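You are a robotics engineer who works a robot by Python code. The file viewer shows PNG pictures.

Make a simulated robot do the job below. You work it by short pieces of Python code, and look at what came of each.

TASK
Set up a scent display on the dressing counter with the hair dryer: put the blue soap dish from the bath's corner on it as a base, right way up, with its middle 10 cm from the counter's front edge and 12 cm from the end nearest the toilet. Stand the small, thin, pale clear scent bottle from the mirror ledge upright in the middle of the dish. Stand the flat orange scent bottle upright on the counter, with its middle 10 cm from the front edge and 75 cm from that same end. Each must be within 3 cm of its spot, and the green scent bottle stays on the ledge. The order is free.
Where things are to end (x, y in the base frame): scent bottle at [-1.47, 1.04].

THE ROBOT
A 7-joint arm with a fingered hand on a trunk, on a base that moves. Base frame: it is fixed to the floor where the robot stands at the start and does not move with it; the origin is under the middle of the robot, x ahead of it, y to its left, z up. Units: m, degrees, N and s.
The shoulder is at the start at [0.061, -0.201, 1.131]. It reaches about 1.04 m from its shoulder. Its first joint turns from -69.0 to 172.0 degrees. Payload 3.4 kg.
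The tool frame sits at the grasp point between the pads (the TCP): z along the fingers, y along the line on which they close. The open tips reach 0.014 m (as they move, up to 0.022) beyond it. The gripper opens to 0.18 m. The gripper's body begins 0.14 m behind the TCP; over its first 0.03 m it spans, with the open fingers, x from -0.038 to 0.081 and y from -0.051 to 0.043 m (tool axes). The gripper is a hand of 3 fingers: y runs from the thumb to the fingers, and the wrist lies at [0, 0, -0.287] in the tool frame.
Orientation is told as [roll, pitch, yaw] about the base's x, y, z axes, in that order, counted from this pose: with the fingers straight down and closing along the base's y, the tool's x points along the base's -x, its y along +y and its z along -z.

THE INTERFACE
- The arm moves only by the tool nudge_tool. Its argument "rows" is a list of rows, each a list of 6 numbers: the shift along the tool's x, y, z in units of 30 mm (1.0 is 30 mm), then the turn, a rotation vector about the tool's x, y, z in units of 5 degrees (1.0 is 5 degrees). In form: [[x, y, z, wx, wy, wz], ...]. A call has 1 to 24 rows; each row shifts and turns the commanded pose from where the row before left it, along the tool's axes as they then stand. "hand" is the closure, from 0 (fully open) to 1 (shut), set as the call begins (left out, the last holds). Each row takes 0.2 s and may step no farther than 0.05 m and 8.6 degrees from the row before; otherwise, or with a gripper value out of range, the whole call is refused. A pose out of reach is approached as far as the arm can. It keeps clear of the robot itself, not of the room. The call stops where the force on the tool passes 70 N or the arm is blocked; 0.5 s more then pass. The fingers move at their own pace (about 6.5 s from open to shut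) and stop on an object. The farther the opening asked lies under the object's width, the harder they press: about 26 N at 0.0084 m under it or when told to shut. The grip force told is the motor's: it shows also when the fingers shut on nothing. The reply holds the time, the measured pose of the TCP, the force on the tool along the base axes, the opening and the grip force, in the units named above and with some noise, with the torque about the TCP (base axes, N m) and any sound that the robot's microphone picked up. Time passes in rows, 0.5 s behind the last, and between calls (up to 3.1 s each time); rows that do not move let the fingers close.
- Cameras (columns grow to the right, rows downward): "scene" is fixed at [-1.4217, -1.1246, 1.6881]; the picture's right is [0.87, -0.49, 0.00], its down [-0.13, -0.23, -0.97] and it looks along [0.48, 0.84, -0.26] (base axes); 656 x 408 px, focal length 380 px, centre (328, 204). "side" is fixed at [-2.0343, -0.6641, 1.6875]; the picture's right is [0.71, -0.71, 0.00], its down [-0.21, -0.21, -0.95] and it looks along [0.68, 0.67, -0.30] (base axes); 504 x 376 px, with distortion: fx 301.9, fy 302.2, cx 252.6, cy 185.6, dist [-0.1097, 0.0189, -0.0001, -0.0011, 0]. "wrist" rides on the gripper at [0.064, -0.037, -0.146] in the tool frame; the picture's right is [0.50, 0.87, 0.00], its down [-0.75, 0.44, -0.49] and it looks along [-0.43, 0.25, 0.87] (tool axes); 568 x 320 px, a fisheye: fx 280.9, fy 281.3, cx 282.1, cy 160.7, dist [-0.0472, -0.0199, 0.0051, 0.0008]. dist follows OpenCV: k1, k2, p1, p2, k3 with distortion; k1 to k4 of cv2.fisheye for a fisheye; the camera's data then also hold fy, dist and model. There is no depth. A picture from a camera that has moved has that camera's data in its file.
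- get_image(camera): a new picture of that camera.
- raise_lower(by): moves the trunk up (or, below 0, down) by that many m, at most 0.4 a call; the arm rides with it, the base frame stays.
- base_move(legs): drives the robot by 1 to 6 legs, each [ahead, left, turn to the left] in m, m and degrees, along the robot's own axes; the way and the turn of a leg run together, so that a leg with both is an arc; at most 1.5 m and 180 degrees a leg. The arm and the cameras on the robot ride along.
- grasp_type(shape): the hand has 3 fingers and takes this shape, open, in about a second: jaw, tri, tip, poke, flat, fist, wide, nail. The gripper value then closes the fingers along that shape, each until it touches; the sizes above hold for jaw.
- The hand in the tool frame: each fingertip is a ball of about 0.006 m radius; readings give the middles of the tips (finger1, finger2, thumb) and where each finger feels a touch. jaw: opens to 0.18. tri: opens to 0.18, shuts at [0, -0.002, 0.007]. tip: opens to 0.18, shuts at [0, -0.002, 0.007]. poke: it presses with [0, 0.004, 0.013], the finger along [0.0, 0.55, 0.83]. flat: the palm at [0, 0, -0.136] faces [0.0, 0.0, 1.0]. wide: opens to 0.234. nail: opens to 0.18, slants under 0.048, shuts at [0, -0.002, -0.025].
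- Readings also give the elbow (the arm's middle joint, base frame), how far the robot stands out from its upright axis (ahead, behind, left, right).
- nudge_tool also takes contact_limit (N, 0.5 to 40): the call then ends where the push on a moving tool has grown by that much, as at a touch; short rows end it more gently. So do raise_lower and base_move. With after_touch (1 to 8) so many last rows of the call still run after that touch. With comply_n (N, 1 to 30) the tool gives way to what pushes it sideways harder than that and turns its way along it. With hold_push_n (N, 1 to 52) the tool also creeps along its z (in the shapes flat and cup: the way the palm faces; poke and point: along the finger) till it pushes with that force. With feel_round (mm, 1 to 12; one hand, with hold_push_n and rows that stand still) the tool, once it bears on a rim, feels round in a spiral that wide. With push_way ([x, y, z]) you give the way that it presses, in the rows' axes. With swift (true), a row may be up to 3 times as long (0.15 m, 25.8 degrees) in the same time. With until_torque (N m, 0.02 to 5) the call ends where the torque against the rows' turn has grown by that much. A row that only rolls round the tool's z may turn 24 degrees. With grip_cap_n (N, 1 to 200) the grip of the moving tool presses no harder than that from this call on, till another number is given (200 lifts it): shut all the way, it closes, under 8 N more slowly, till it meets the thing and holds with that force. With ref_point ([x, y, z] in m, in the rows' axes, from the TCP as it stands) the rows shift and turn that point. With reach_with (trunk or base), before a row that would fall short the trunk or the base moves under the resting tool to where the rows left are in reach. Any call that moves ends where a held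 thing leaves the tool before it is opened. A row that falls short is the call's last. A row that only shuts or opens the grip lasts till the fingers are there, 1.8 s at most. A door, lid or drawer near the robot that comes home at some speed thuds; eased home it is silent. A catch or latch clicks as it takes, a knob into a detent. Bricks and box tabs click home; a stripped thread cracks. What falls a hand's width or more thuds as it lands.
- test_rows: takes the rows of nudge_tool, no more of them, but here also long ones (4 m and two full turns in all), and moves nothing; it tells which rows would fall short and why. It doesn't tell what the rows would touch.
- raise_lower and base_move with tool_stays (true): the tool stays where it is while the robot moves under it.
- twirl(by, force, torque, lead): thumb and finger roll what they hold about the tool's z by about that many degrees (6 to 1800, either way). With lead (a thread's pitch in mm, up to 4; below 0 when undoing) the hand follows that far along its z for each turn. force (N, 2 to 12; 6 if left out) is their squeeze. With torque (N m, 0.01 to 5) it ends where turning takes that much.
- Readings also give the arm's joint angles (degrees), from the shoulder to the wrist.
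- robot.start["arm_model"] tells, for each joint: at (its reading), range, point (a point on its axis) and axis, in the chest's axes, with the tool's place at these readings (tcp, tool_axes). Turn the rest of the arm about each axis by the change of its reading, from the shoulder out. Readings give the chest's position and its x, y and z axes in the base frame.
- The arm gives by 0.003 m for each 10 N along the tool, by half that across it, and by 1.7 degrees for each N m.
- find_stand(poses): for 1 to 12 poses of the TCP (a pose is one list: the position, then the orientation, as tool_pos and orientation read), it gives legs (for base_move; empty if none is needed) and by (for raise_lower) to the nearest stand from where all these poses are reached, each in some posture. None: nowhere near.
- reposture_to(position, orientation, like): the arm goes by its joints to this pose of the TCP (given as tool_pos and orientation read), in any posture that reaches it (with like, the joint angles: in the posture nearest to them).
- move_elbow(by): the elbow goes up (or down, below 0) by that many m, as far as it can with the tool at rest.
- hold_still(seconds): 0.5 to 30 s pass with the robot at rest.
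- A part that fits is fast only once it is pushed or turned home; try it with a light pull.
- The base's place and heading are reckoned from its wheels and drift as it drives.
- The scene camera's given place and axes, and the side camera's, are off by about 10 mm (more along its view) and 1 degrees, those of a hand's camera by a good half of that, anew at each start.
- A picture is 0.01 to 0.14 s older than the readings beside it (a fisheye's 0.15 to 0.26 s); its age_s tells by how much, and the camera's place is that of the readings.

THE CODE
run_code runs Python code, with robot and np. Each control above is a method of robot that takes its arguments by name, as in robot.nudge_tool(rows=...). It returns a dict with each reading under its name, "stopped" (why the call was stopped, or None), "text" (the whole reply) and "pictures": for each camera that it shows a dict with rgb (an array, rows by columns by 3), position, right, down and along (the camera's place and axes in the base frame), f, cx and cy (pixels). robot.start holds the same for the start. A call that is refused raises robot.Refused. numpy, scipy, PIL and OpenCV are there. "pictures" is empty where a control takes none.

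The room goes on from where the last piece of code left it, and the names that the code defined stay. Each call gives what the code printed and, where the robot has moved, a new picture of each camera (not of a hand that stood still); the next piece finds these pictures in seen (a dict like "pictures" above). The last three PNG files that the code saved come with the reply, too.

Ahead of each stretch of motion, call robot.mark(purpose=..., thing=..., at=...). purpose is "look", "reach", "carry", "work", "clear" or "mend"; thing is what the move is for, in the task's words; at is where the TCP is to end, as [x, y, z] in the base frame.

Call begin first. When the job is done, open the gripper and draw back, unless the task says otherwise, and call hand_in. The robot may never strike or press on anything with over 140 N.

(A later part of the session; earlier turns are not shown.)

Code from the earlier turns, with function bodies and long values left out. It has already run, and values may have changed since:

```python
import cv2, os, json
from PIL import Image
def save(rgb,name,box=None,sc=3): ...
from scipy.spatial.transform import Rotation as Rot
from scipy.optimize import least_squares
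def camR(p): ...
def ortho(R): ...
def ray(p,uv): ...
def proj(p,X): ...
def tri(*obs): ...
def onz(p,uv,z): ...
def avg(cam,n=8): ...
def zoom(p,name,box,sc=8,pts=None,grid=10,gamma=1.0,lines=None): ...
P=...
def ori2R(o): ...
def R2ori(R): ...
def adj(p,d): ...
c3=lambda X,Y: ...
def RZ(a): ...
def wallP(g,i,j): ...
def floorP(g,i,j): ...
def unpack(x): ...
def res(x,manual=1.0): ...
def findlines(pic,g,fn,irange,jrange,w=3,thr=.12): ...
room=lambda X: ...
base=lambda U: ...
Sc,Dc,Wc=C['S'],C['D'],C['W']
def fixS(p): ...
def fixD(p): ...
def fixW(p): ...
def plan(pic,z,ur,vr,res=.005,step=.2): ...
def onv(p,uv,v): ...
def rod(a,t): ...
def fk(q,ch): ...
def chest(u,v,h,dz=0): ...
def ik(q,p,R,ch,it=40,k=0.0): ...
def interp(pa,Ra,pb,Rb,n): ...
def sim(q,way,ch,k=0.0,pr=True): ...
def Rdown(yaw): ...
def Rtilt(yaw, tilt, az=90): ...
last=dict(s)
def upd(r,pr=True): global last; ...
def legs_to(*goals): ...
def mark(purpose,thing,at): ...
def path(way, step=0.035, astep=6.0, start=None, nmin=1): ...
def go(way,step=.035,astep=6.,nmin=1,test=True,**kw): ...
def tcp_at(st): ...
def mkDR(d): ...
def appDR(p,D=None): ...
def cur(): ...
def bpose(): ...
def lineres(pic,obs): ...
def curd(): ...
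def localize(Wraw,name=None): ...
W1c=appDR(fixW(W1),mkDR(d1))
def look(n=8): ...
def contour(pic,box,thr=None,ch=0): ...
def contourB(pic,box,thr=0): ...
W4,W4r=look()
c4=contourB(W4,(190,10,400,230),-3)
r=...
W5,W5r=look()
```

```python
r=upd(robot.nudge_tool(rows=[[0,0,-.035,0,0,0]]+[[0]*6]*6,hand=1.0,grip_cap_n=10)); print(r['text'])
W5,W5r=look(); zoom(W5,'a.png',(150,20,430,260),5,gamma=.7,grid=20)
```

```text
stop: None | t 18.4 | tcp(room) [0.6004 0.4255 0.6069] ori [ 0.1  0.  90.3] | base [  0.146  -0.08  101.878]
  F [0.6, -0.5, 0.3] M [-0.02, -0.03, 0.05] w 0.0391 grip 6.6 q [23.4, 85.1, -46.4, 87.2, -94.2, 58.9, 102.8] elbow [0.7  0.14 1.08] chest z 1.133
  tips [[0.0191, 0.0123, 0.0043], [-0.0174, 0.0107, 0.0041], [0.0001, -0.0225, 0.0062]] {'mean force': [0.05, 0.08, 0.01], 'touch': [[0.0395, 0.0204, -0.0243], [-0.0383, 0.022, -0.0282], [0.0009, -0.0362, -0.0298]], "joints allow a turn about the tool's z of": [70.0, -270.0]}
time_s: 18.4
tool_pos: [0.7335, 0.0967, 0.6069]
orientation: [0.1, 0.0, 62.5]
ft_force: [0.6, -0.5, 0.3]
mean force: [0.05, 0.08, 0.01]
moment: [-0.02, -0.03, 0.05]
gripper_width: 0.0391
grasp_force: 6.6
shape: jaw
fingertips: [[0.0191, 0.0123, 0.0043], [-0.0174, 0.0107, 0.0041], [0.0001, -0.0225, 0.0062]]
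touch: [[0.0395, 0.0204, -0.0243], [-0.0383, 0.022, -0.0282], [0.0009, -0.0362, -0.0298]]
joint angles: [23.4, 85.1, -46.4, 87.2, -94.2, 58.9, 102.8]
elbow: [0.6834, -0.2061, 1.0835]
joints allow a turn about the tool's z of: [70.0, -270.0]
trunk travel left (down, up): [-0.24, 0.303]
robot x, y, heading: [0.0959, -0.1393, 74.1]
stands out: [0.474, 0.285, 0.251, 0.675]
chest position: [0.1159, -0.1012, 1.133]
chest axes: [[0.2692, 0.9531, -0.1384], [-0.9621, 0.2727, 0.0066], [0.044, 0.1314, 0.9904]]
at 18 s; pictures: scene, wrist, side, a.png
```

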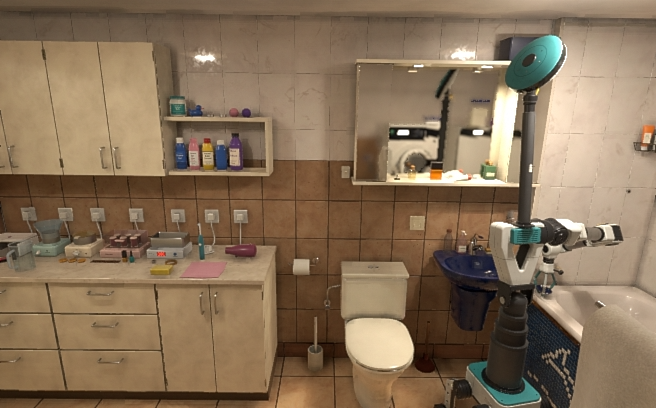

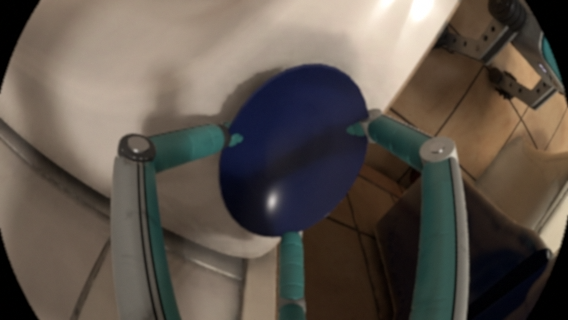

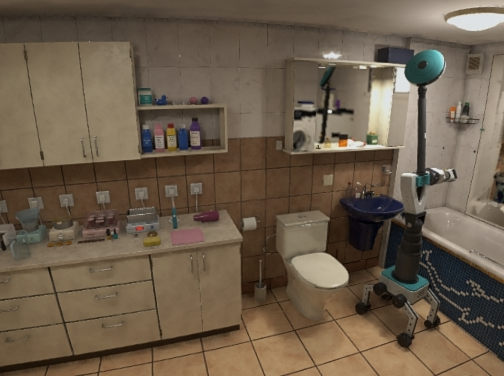

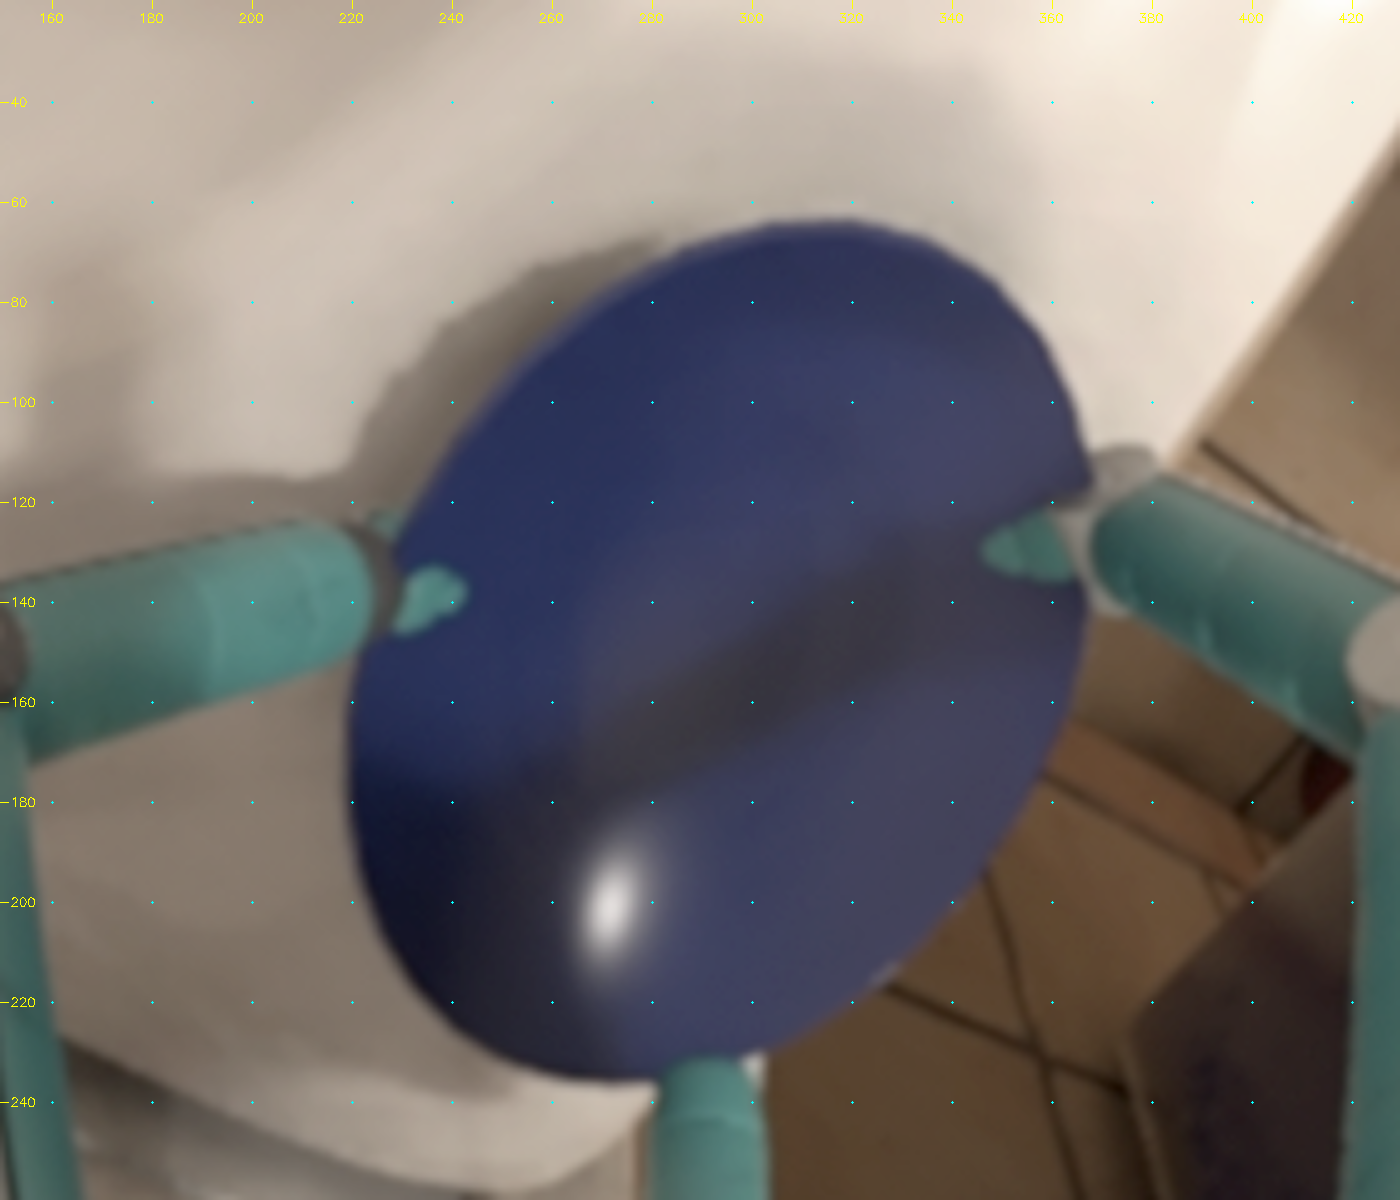

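```python
W6,W6r=look(); print(np.abs(W6['rgb'].astype(int)-W5['rgb']).mean())
def fitdish(pic,c,x0,a=.0535,b=.0375):
    rs=[ray(pic,uv) for uv in c]; O=room(rs[0][0]); Dv=np.array([room(d) for _,d in rs])
    def f(x):
        R=Rot.from_euler('xyz',x[3:]).as_matrix(); o=(O-x[:3])@R; d=Dv@R; q=o+d*(-o[2]/d[:,2])[:,None]
        return np.r_[(np.hypot(q[:,0]/b,q[:,1]/a)-1)*45/.3,x[3:5]/.3]
    so=least_squares(f,x0,loss='cauchy',x_scale=.01); return so.x,so.cost
for pic in(W4,W6):
    xx,cost=fitdish(pic,contourB(pic,(190,30,400,260),-3),[.606,.425,.615,0,0,0]); print(xx[:3],np.degrees(xx[3:]),cost)
S6=fixS(avg('scene')); zoom(S6,'b.png',(520,260,570,305),16); zoom(W6,'a.png',(150,20,430,260),4,gamma=.7,grid=20)
```

```text
2.8651610181924885
[0.6072 0.4254 0.6043] [ 2.4693  4.5655 -1.615 ] 12.20305421338482
[0.6083 0.4261 0.6307] [ -8.0623  38.7358 -11.057 ] 79.24697129788969
at 18 s; pictures: b.png, a.png
```

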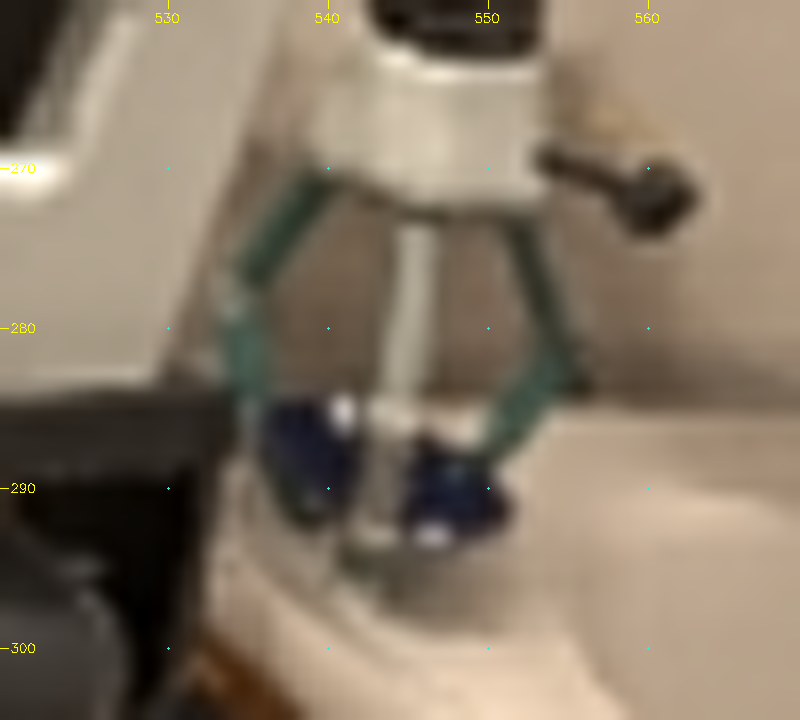

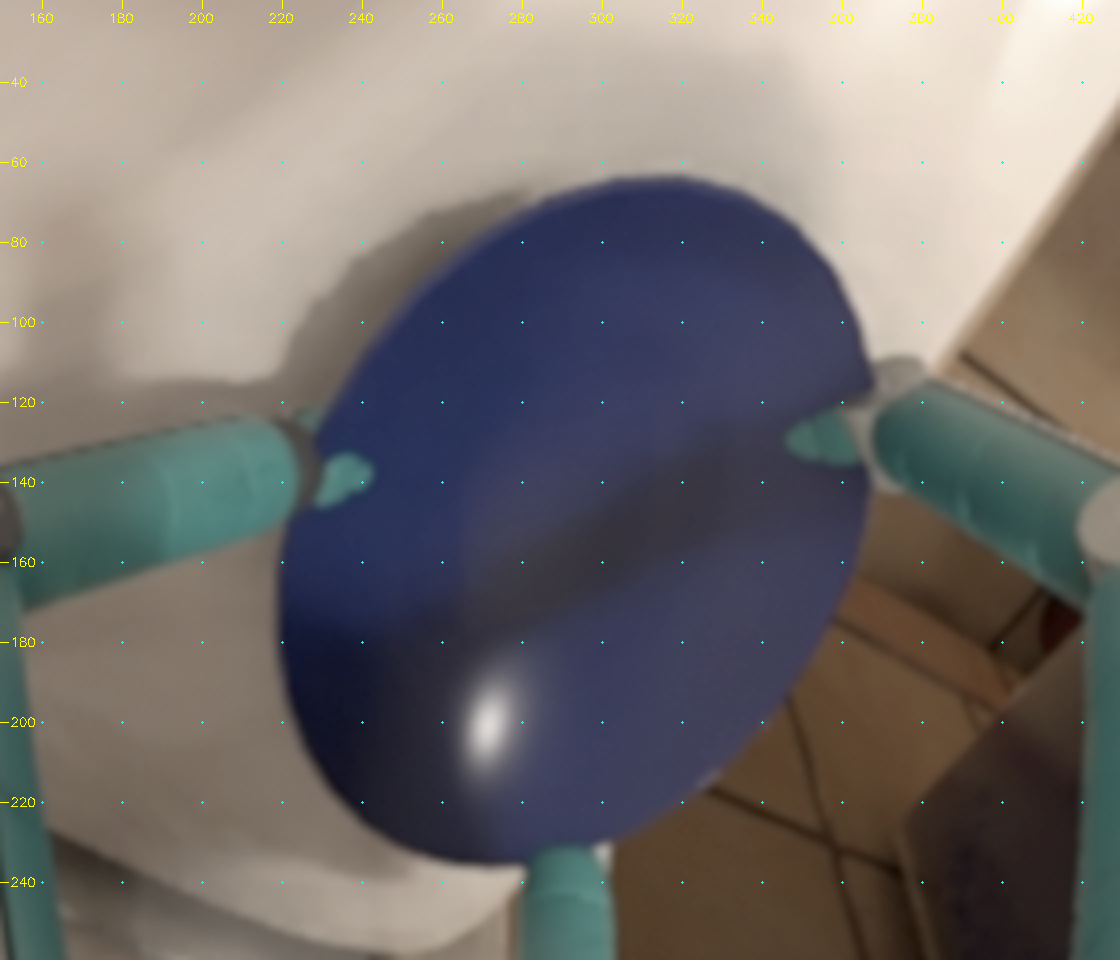

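```python
mark('carry','blue soap dish',[.53,.30,.95])
r=go([([.602,.425,.70],Rdown(90)),([.61,.36,.86],Rdown(135)),([.53,.30,.95],Rdown(180))],step=.025,astep=5,grip_cap_n=7)
```

```text
stop: None | t 23.4 | tcp(room) [0.5332 0.3001 0.9494] ori [ -0.1  -0.1 179.6] | base [  0.146  -0.08  101.878]
  F [0.5, -0.5, 0.1] M [0.0, -0.04, 0.0] w 0.0387 grip 4.7 q [47.0, 125.5, -43.0, 123.3, -66.5, 77.1, 19.2] elbow [ 0.68 -0.02  1.3 ] chest z 1.1321
  tips [[0.0224, 0.0113, 0.0073], [-0.0179, 0.0116, 0.0051], [0.0, -0.0245, 0.0056]] {'touch': [[0.0404, 0.0203, -0.0237], [-0.038, 0.0231, -0.0283], [0.0012, -0.0356, -0.0285]], "joints allow a turn about the tool's z of": [170.0, -190.0]}
at 23 s; pictures: scene, wrist, side
```

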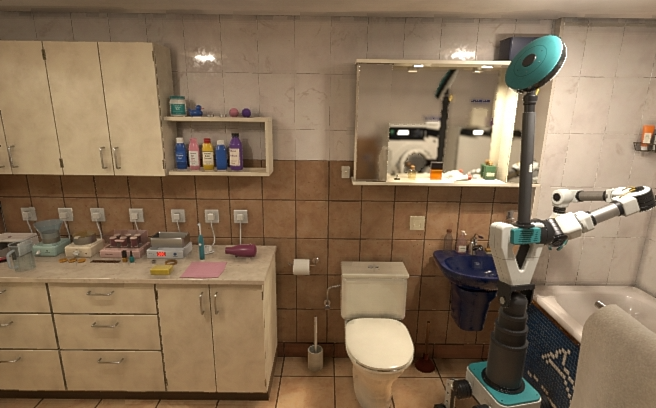

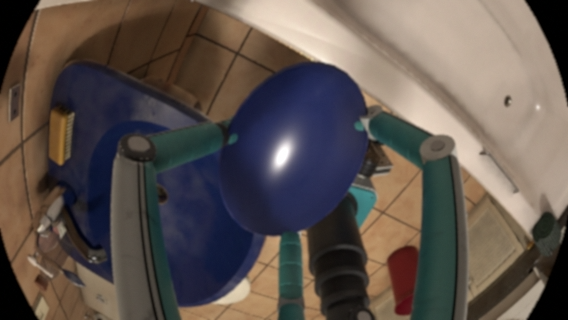

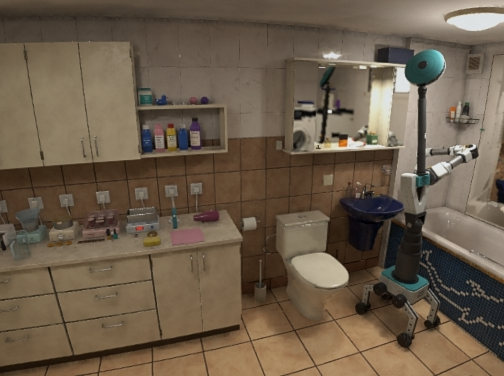

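```python
W7,W7r=look()
zoom(W7,'a.png',(280,130,568,320),5,gamma=.7,grid=20)
Image.fromarray(np.hstack([plan(W7,0,(-2.4,1.),(-2,.6),.004),plan(W1c,0,(-2.6,.6),(-2,.6),.004)])).save('b.png')
for uv in[(388,262),(400,248),(415,250)]: print(room(onz(W7,uv,0)))
o,d=ray(Sc,(583,320)); print([room(o+d*t) for t in(.5,1,1.5)])
```

```text
[-0.3003 -0.9639  0.    ]
[-0.1592 -0.9394  0.    ]
[-0.1311 -1.07    0.    ]
[array([-0.4473, -1.303 ,  1.469 ]), array([-0.1733, -0.9447,  1.2532]), array([ 0.1007, -0.5864,  1.0374])]
at 23 s; pictures: a.png, b.png
```

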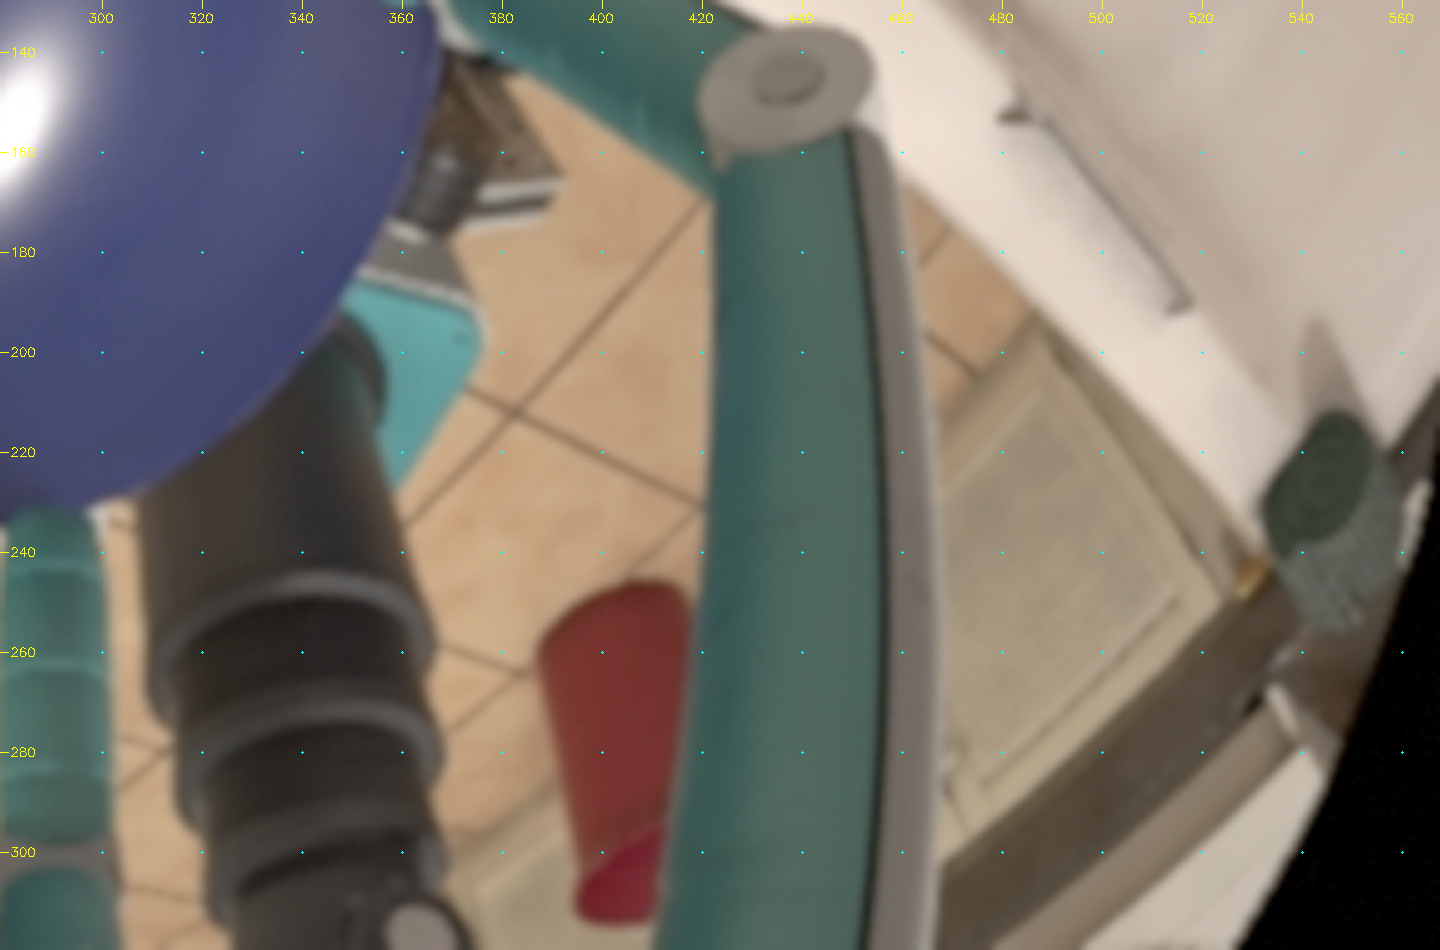

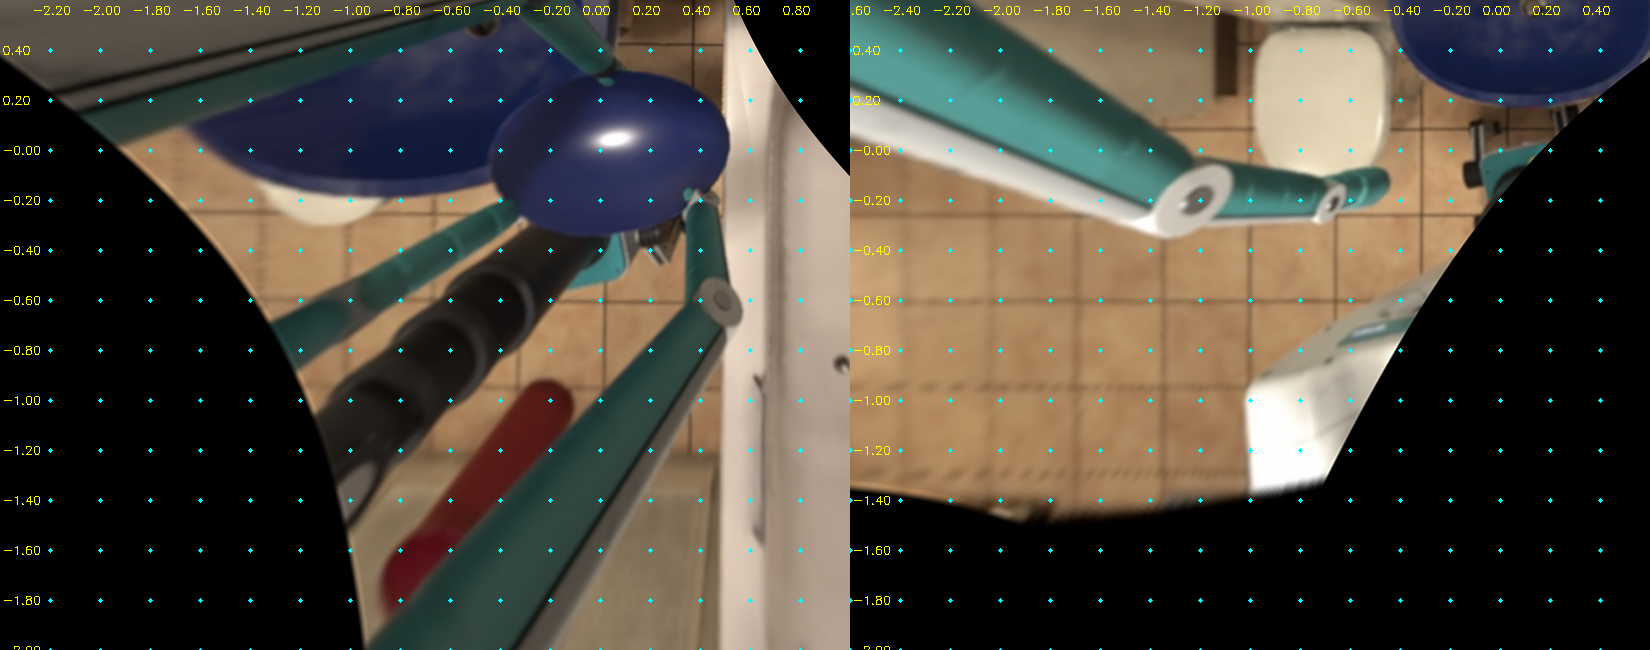

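```python
st=(-1.47,-.33,102); L=legs_to((0,-.45,102),st); print(L,tcp_at(st))
mark('carry','blue soap dish',[-1.157,.22,.835])
r=upd(robot.base_move(legs=L))
W8r=avg('wrist'); d8,_=localize(W8r,'a.png')
S8=fixS(avg('scene')); D8=fixD(avg('side'))
```

```text
[[-0.3312575328524867, 0.21955831037148973, 0.12165365950623654], [0.42300789759016283, 1.4129275701805633, 0.0]] [-1.0839  0.0514  0.9494]
stop: None | t 32.9 | tcp(room) [-1.073   0.0543  0.9483] ori [  -0.1   -0.2 -179.3] | base [ -1.455  -0.333 102.678]
  F [-0.6, 0.1, 0.4] M [0.01, -0.03, 0.01] w 0.0391 grip 5.0 q [47.2, 125.4, -43.3, 123.1, -66.5, 77.2, 18.5] elbow [-0.92 -0.27  1.3 ] chest z 1.1332
  tips [[0.0215, 0.0117, 0.0061], [-0.0167, 0.0096, 0.0034], [-0.0002, -0.0232, 0.0063]] {'touch': [[0.0403, 0.0203, -0.0239], [-0.0381, 0.0222, -0.0285], [0.001, -0.0361, -0.0281]]}
drift [-0.0047  0.0034] -0.2162912801944874 n [5, 85] med 0.11493927332012806 sd [0.0004 0.0004 0.0006]
at 33 s; pictures: scene, wrist, side, a.png
```

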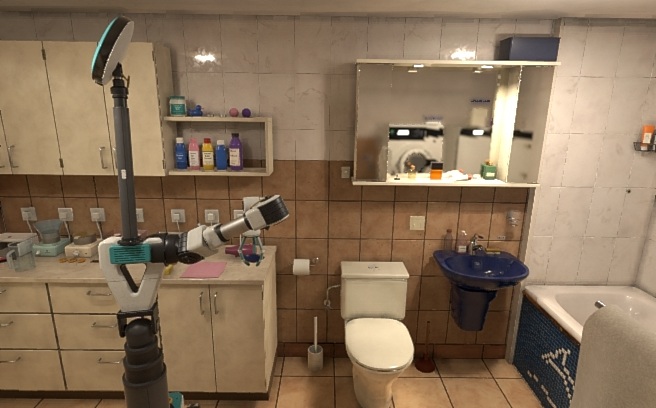

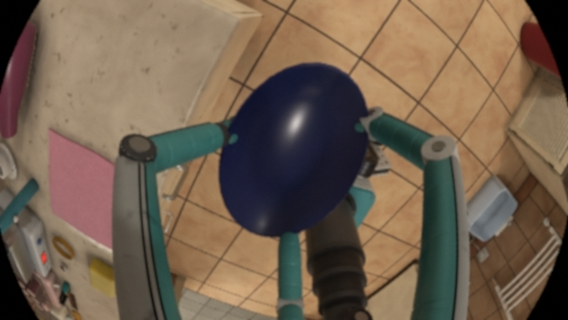

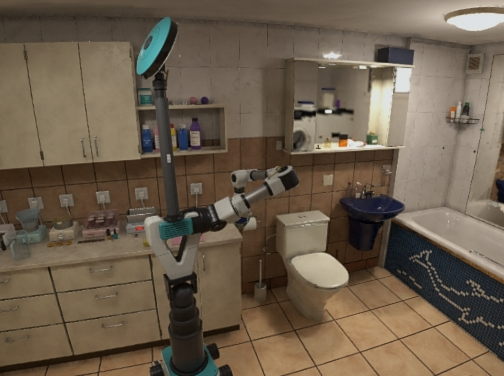

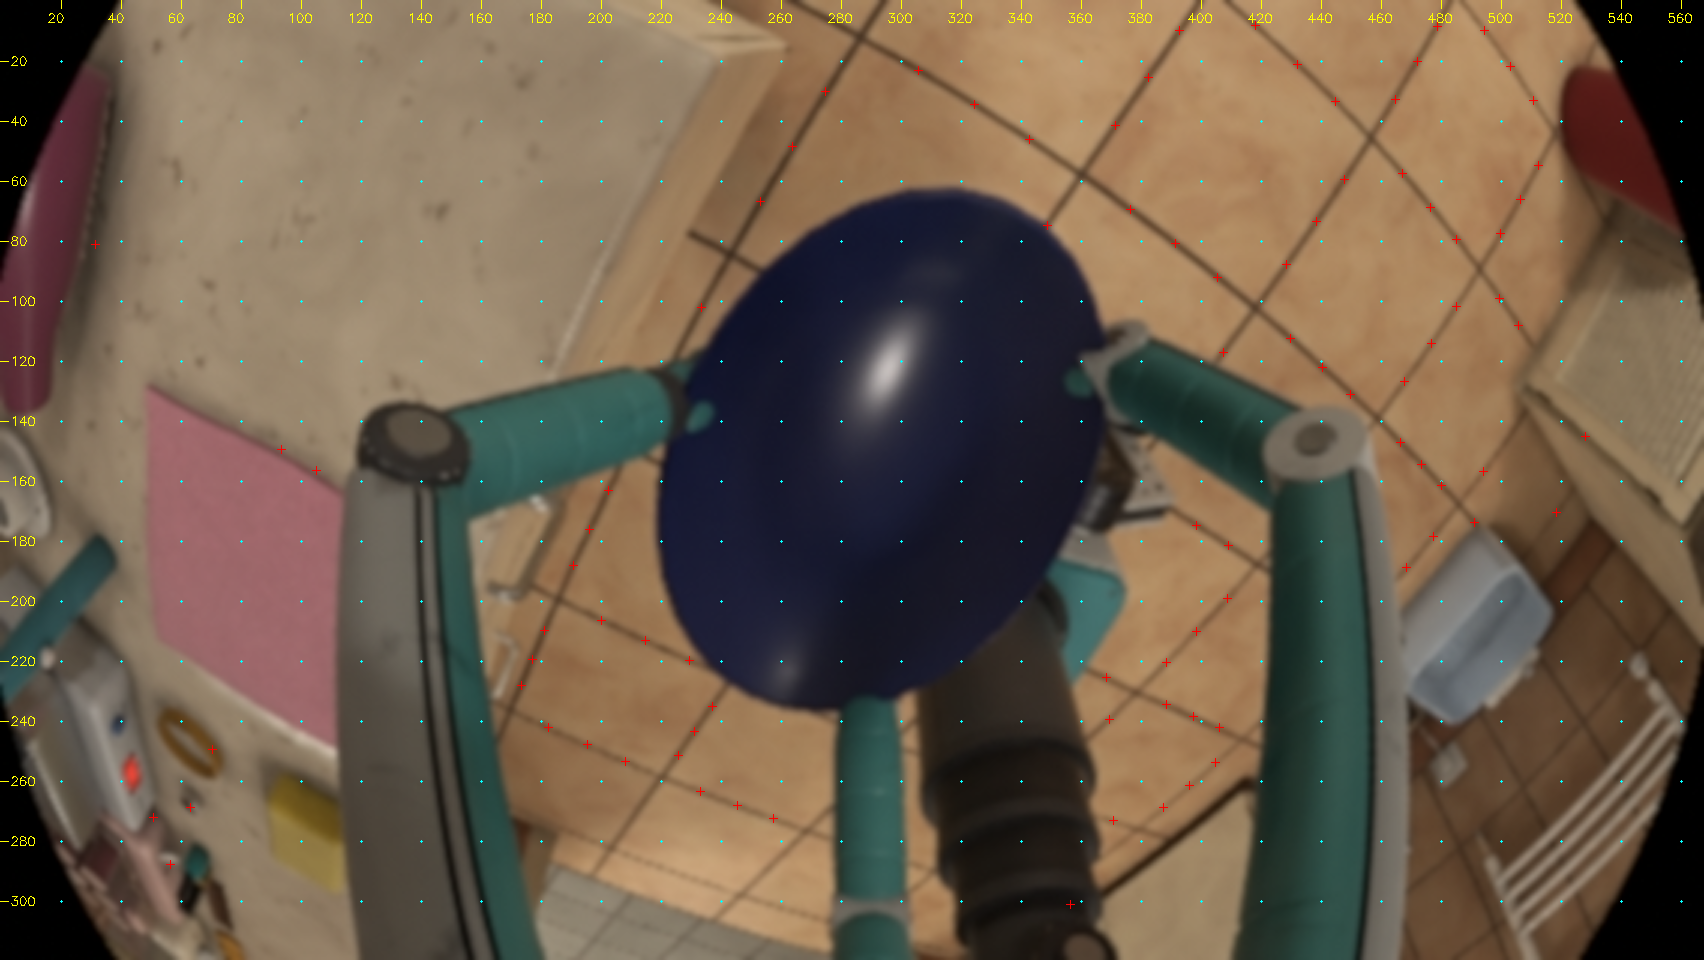

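```python
DR=mkDR(d8); W8=appDR(fixW(W8r))
for n,uv in[('cnt_FR',(239.5,18.5)),('pinkBR',(48.5,128))]:
    X,e=tri((Sc,P[n][0]),(Dc,P[n][1]),(W8,uv)); print(n,room(X),e)
for z in(.81,.82): print(room(onz(W8,(239.5,18.5),z)),room(onz(W8,(190,110),z)))
Image.fromarray(plan(W8,.818,(-1.55,-.95),(0,.5),.0006,.05)).save('a.png')
```

```text
cnt_FR [-1.0364  0.1298  0.8155] [0.0018, 0.0024, 0.0018]
pinkBR [-1.2794  0.3441  0.8216] [0.0014, 0.0005, 0.0011]
[-1.0352  0.1301  0.81  ] [-1.1509  0.1331  0.81  ]
[-1.0343  0.1289  0.82  ] [-1.146   0.1318  0.82  ]
at 33 s; pictures: a.png
```

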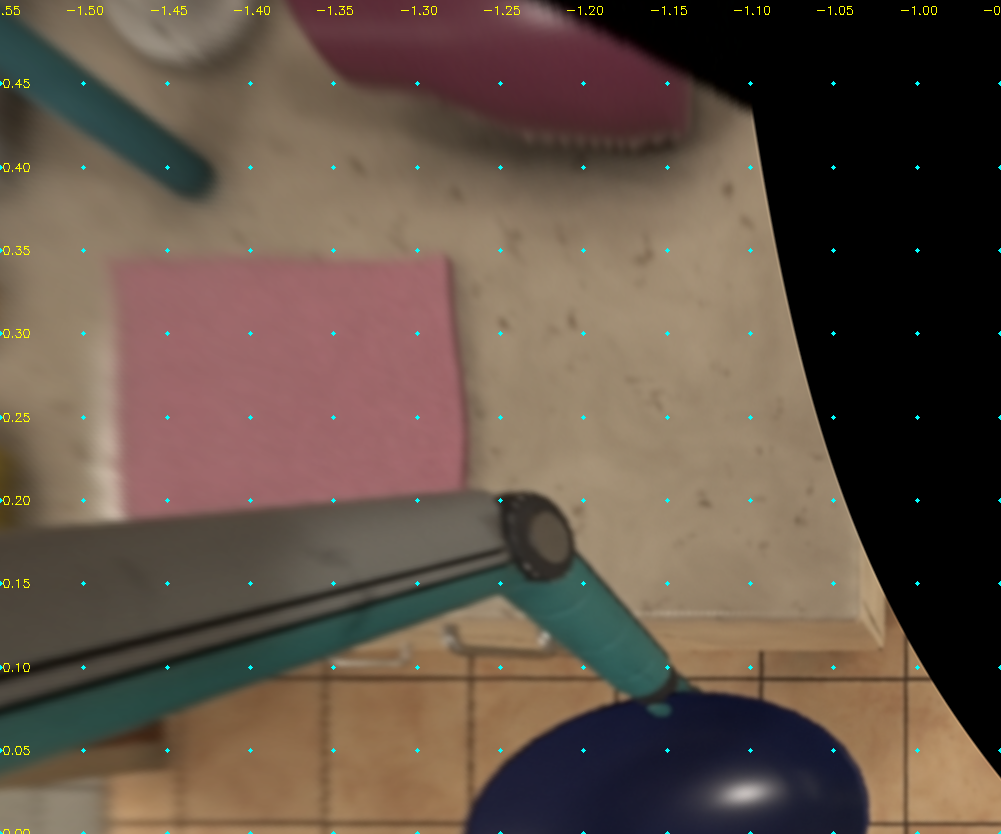

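```python
mark('carry','blue soap dish',[-1.155,.222,.831])
r=go([([-1.155,.222,.93],Rdown(180)),([-1.155,.222,.845],Rdown(180))],step=.025)
r=go([([-1.155,.222,.822],Rdown(180))],step=.002,contact_limit=2.5)
```

```text
stop: None | t 35.5 | tcp(room) [-1.1544  0.2195  0.8464] ori [ -0.2   0.2 179.9] | base [ -1.454  -0.336 102.786]
  F [-0.1, -0.1, -0.5] M [0.02, -0.04, 0.0] w 0.0372 grip 5.1 q [-20.1, 116.0, 10.5, 103.6, -71.4, 66.4, 31.4] elbow [-0.95 -0.05  1.27] chest z 1.1329
  tips [[0.0205, 0.0118, 0.0062], [-0.017, 0.0097, 0.0045], [-0.0002, -0.0232, 0.0063]] {'touch': [[0.0399, 0.0212, -0.0234], [-0.0383, 0.0222, -0.0298], [0.0007, -0.0363, -0.029]], "joints allow a turn about the tool's z of": [170.0, -200.0]}
stop: stopped in row 9: the force on the tool changed by as much as was asked; the commanded pose now lies on the row's line, as far along as the tool got | t 37.8 | tcp(room) [-1.1557  0.2215  0.8342] ori [  0.4   0.1 179.9] | base [ -1.454  -0.336 102.786]
  F [0.5, 0.7, -1.2] M [0.01, 0.0, 0.01] w 0.0372 grip 5.3 q [-22.9, 116.8, 11.2, 102.7, -70.9, 64.8, 31.2] elbow [-0.96 -0.04  1.27] chest z 1.1329
  tips [[0.0198, 0.0117, 0.0055], [-0.017, 0.0097, 0.0045], [-0.0004, -0.0223, 0.006]] {'touch': [[0.0405, 0.0208, -0.0242], [-0.0383, 0.0222, -0.0287], [0.001, -0.0358, -0.0289]], "joints allow a turn about the tool's z of": [170.0, -200.0], 'stopped in row 9': "the force on the tool changed by as much as was asked; the commanded pose now lies on the row's line, as far along as the tool got"}
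at 38 s; pictures: scene, wrist, side
```

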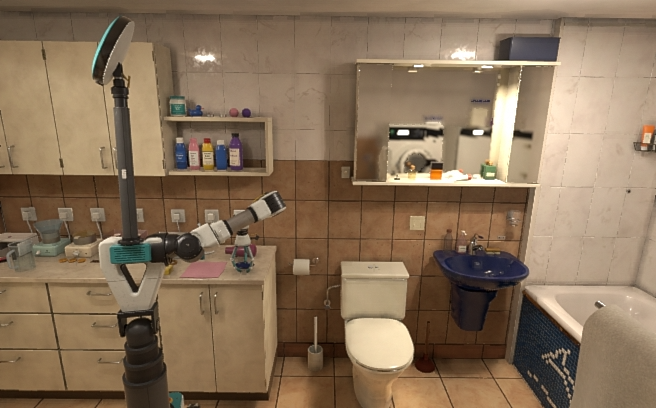

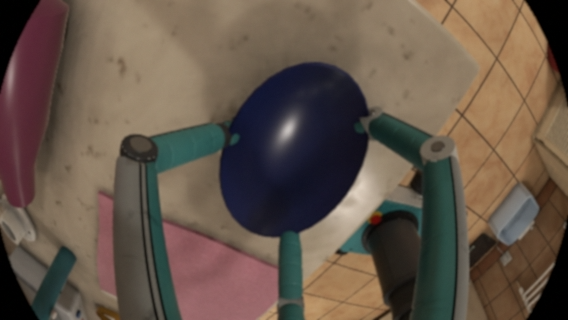

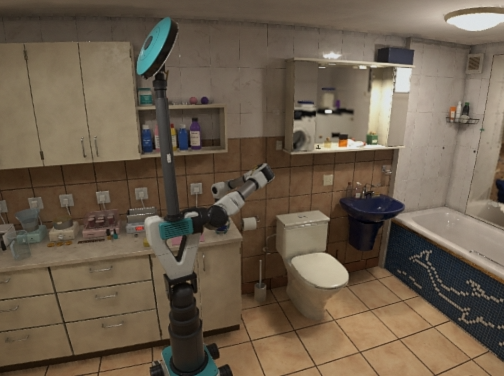

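```python
mark('clear','blue soap dish',[-1.155,.222,.836])
r=upd(robot.nudge_tool(rows=[[0,0,-.06,0,0,0]]+[[0]*6]*8,hand=.34))
W9,W9r=look()
c9=contourB(W9,(190,10,400,250),-3)
for z in(.832,.836):
    U=np.array([room(onz(W9,uv,z)) for uv in c9]); e=cv2.fitEllipse((U[:,:2]*1000).astype('f')); print(z,np.round(e[0],1),np.round(e[1],1),round(e[2],1))
Image.fromarray(plan(W9,.82,(-1.35,-.95),(0.05,.4),.0004,.05)).save('a.png')
```

```text
stop: None | t 39.6 | tcp(room) [-1.1569  0.2213  0.8356] ori [  0.4   0.1 179.9] | base [ -1.454  -0.336 102.786]
  F [0.2, 0.2, 0.2] M [0.01, 0.0, -0.05] w 0.1195 grip 0.1 q [-22.7, 116.8, 11.2, 102.7, -70.8, 65.0, 31.1] elbow [-0.96 -0.04  1.27] chest z 1.133
  tips [[0.0567, 0.0322, 0.008], [-0.0567, 0.0329, 0.0074], [0.0, -0.0662, 0.0072]] {'mean force': [0.22, 0.29, -0.28], "joints allow a turn about the tool's z of": [170.0, -200.0]}
0.832 [-1152.8   223.5] [ 76.5 110.8] 103.7
0.836 [-1151.3   224.6] [ 74.5 107.9] 103.7
at 40 s; pictures: scene, wrist, side, a.png
```

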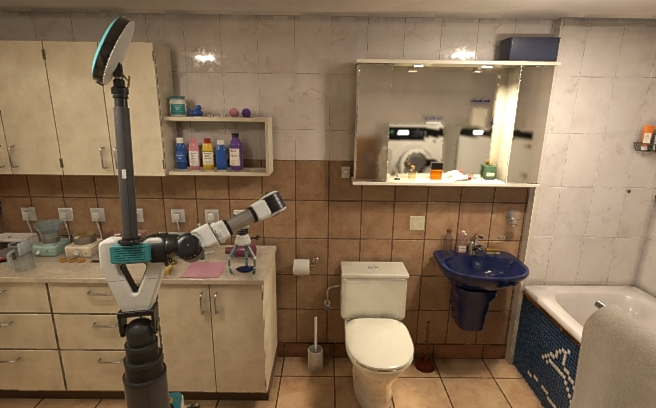

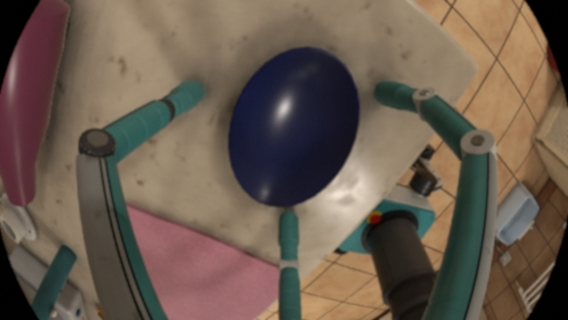

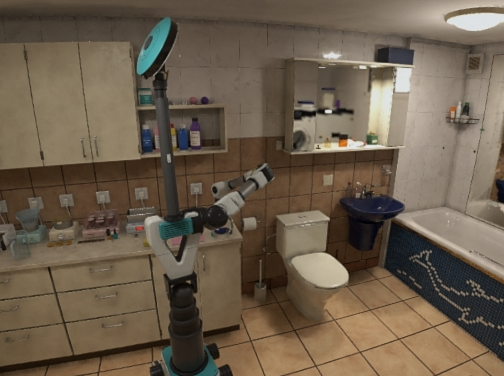

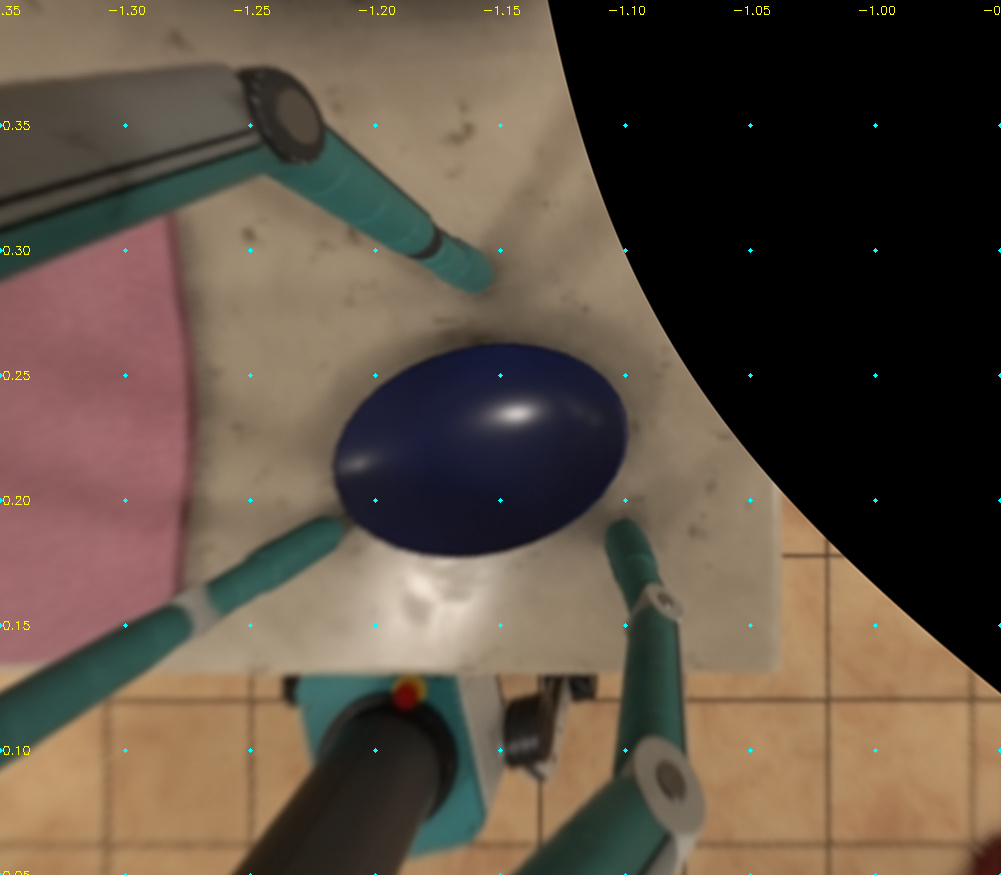

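```python
DISH=np.array([-1.1515,.2245])
qn=np.array(last['joint angles']); b=bpose(); ch=chest(*b)
for st in[(-.47,-.28,115),(-.47,-.27,125)]:
  for t in(20,25):
    dh=st[2]-b[2]; Rr=RZ(np.radians(-dh))
    pre=np.r_[b[:2],0]+Rr@(np.array([-.2,.33,1.40])-np.r_[st[:2],0]); print(st,t,pre)
    q=sim(qn,[([-1.157,.22,.92],Rdown(180)),(pre,Rr@Rtilt(120,t))],ch,.2)
    q2=sim(q,[([-.215,.52,1.41],Rtilt(120,t)),([-.215,.56,1.315],Rtilt(120,t))],chest(*st),.2)
    print('place'); q3=sim(q,[([-1.15,.22,1.0],Rtilt(134,t,104)),([-1.15,.225,.86],Rtilt(134,t,104))],chest(-1.25,-.42,st[2]),.2)
Image.fromarray(np.hstack([plan(p,1.275,(-.4,.1),(.4,.75),.0007,.05) for p in(S8,D8)])).save('a.png')
zoom(D8,'b.png',(265,205,365,330),9,gamma=.7)
```

```text
(-0.47, -0.28, 115) 20 [-1.0613  0.2033  1.4   ]
[-1.157  0.22   0.92 ] q [-11. 120.   6. 102. -64.  72.  27.] err 0.000 elbow [-0.97 -0.07  1.31] wrist [-1.16  0.22  1.21]
[-1.0613  0.2033  1.4   ] q [ 12. 145.   6.  56. -45. 105.  66.] err 0.000 elbow [-1.06 -0.18  1.45] wrist [-1.08  0.11  1.67]
[-0.215  0.52   1.41 ] q [-24. 147.  39.  13. -65. 107.  53.] err 0.040 elbow [-0.22  0.12  1.4 ] wrist [-0.22  0.38  1.65]
[-0.215  0.56   1.315] q [-31. 147.  10.  13. -34. 100.  51.] err 0.038 elbow [-0.22  0.15  1.37] wrist [-0.22  0.45  1.58]
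place
[-1.15  0.22  1.  ] q [ -3. 127.   9. 110. -69.  59.  98.] err 0.000 elbow [-0.85 -0.08  1.35] wrist [-1.13  0.12  1.27]
[-1.15   0.225  0.86 ] q [-20. 123.  11. 112. -86.  47. 109.] err 0.000 elbow [-0.86 -0.03  1.3 ] wrist [-1.13  0.13  1.13]
(-0.47, -0.28, 115) 25 [-1.0613  0.2033  1.4   ]
[-1.157  0.22   0.92 ] q [-11. 120.   6. 102. -64.  72.  27.] err 0.000 elbow [-0.97 -0.07  1.31] wrist [-1.16  0.22  1.21]
[-1.0613  0.2033  1.4   ] q [ 17. 144.   6.  62. -48. 100.  69.] err 0.000 elbow [-1.05 -0.2   1.44] wrist [-1.09  0.08  1.66]
[-0.215  0.52   1.41 ] q [-27. 147.  69.   9. -93. 108.  52.] err 0.021 elbow [-0.23  0.12  1.4 ] wrist [-0.22  0.38  1.65]
[-0.215  0.56   1.315] q [-30. 143.  38.  16. -61.  98.  54.] err 0.020 elbow [-0.21  0.15  1.37] wrist [-0.22  0.44  1.58]
place
[-1.15  0.22  1.  ] q [  1. 125.   8. 114. -75.  56. 103.] err 0.000 elbow [-0.84 -0.09  1.35] wrist [-1.12  0.1   1.26]
[-1.15   0.225  0.86 ] q [-18. 120.  12. 117. -95.  47. 117.] err 0.000 elbow [-0.84 -0.04  1.29] wrist [-1.12  0.11  1.12]
(-0.47, -0.27, 125) 20 [-0.9774  0.1176  1.4   ]
[-1.157  0.22   0.92 ] q [-11. 120.   6. 102. -64.  72.  27.] err 0.000 elbow [-0.97 -0.07  1.31] wrist [-1.16  0.22  1.21]
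[-0.9774  0.1176  1.4   ] q [ 26. 145.  -6.  60. -49. 108.  67.] err 0.000 elbow [-1.04 -0.25  1.44] wrist [-1.01  0.03  1.67]
[-0.215  0.52   1.41 ] q [ -25.  147. -139.    8.  101.  115.   40.] err 0.016 elbow [-0.24  0.15  1.41] wrist [-0.22  0.41  1.67]
[-0.215  0.56   1.315] q [-20. 138.  15.  16. -52. 103.  51.] err 0.014 elbow [-0.23  0.17  1.37] wrist [-0.22  0.46  1.58]
place
[-1.15  0.22  1.  ] q [ 23. 120. -13. 114. -74.  66.  99.] err 0.000 elbow [-0.83 -0.08  1.32] wrist [-1.13  0.12  1.27]
[-1.15   0.225  0.86 ] q [ 11. 112. -17. 117. -92.  55. 109.] err 0.000 elbow [-0.84 -0.03  1.27] wrist [-1.13  0.13  1.13]
(-0.47, -0.27, 125) 25 [-0.9774  0.1176  1.4   ]
[-1.157  0.22   0.92 ] q [-11. 120.   6. 102. -64.  72.  27.] err 0.000 elbow [-0.97 -0.07  1.31] wrist [-1.16  0.22  1.21]
[-0.9774  0.1176  1.4   ] q [ 30. 144.  -5.  65. -51. 103.  69.] err 0.000 elbow [-1.03 -0.27  1.43] wrist [-1.02  0.01  1.66]
[-0.215  0.52   1.41 ] q [-19. 146. -48.   5.  10. 109.  44.] err 0.002 elbow [-0.24  0.16  1.39] wrist [-0.22  0.4   1.67]
[-0.215  0.56   1.315] q [ -7. 136.   6.  34. -50.  93.  58.] err 0.002 elbow [-0.18  0.13  1.39] wrist [-0.22  0.44  1.58]
place
[-1.15  0.22  1.  ] q [ 29. 119. -16. 118. -80.  64. 103.] err 0.000 elbow [-0.82 -0.09  1.31] wrist [-1.12  0.1   1.26]
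[-1.15   0.225  0.86 ] q [  20.  109.  -23.  121. -100.   55.  114.] err 0.000 elbow [-0.82 -0.04  1.25] wrist [-1.12  0.11  1.12]
at 40 s; pictures: a.png, b.png
```

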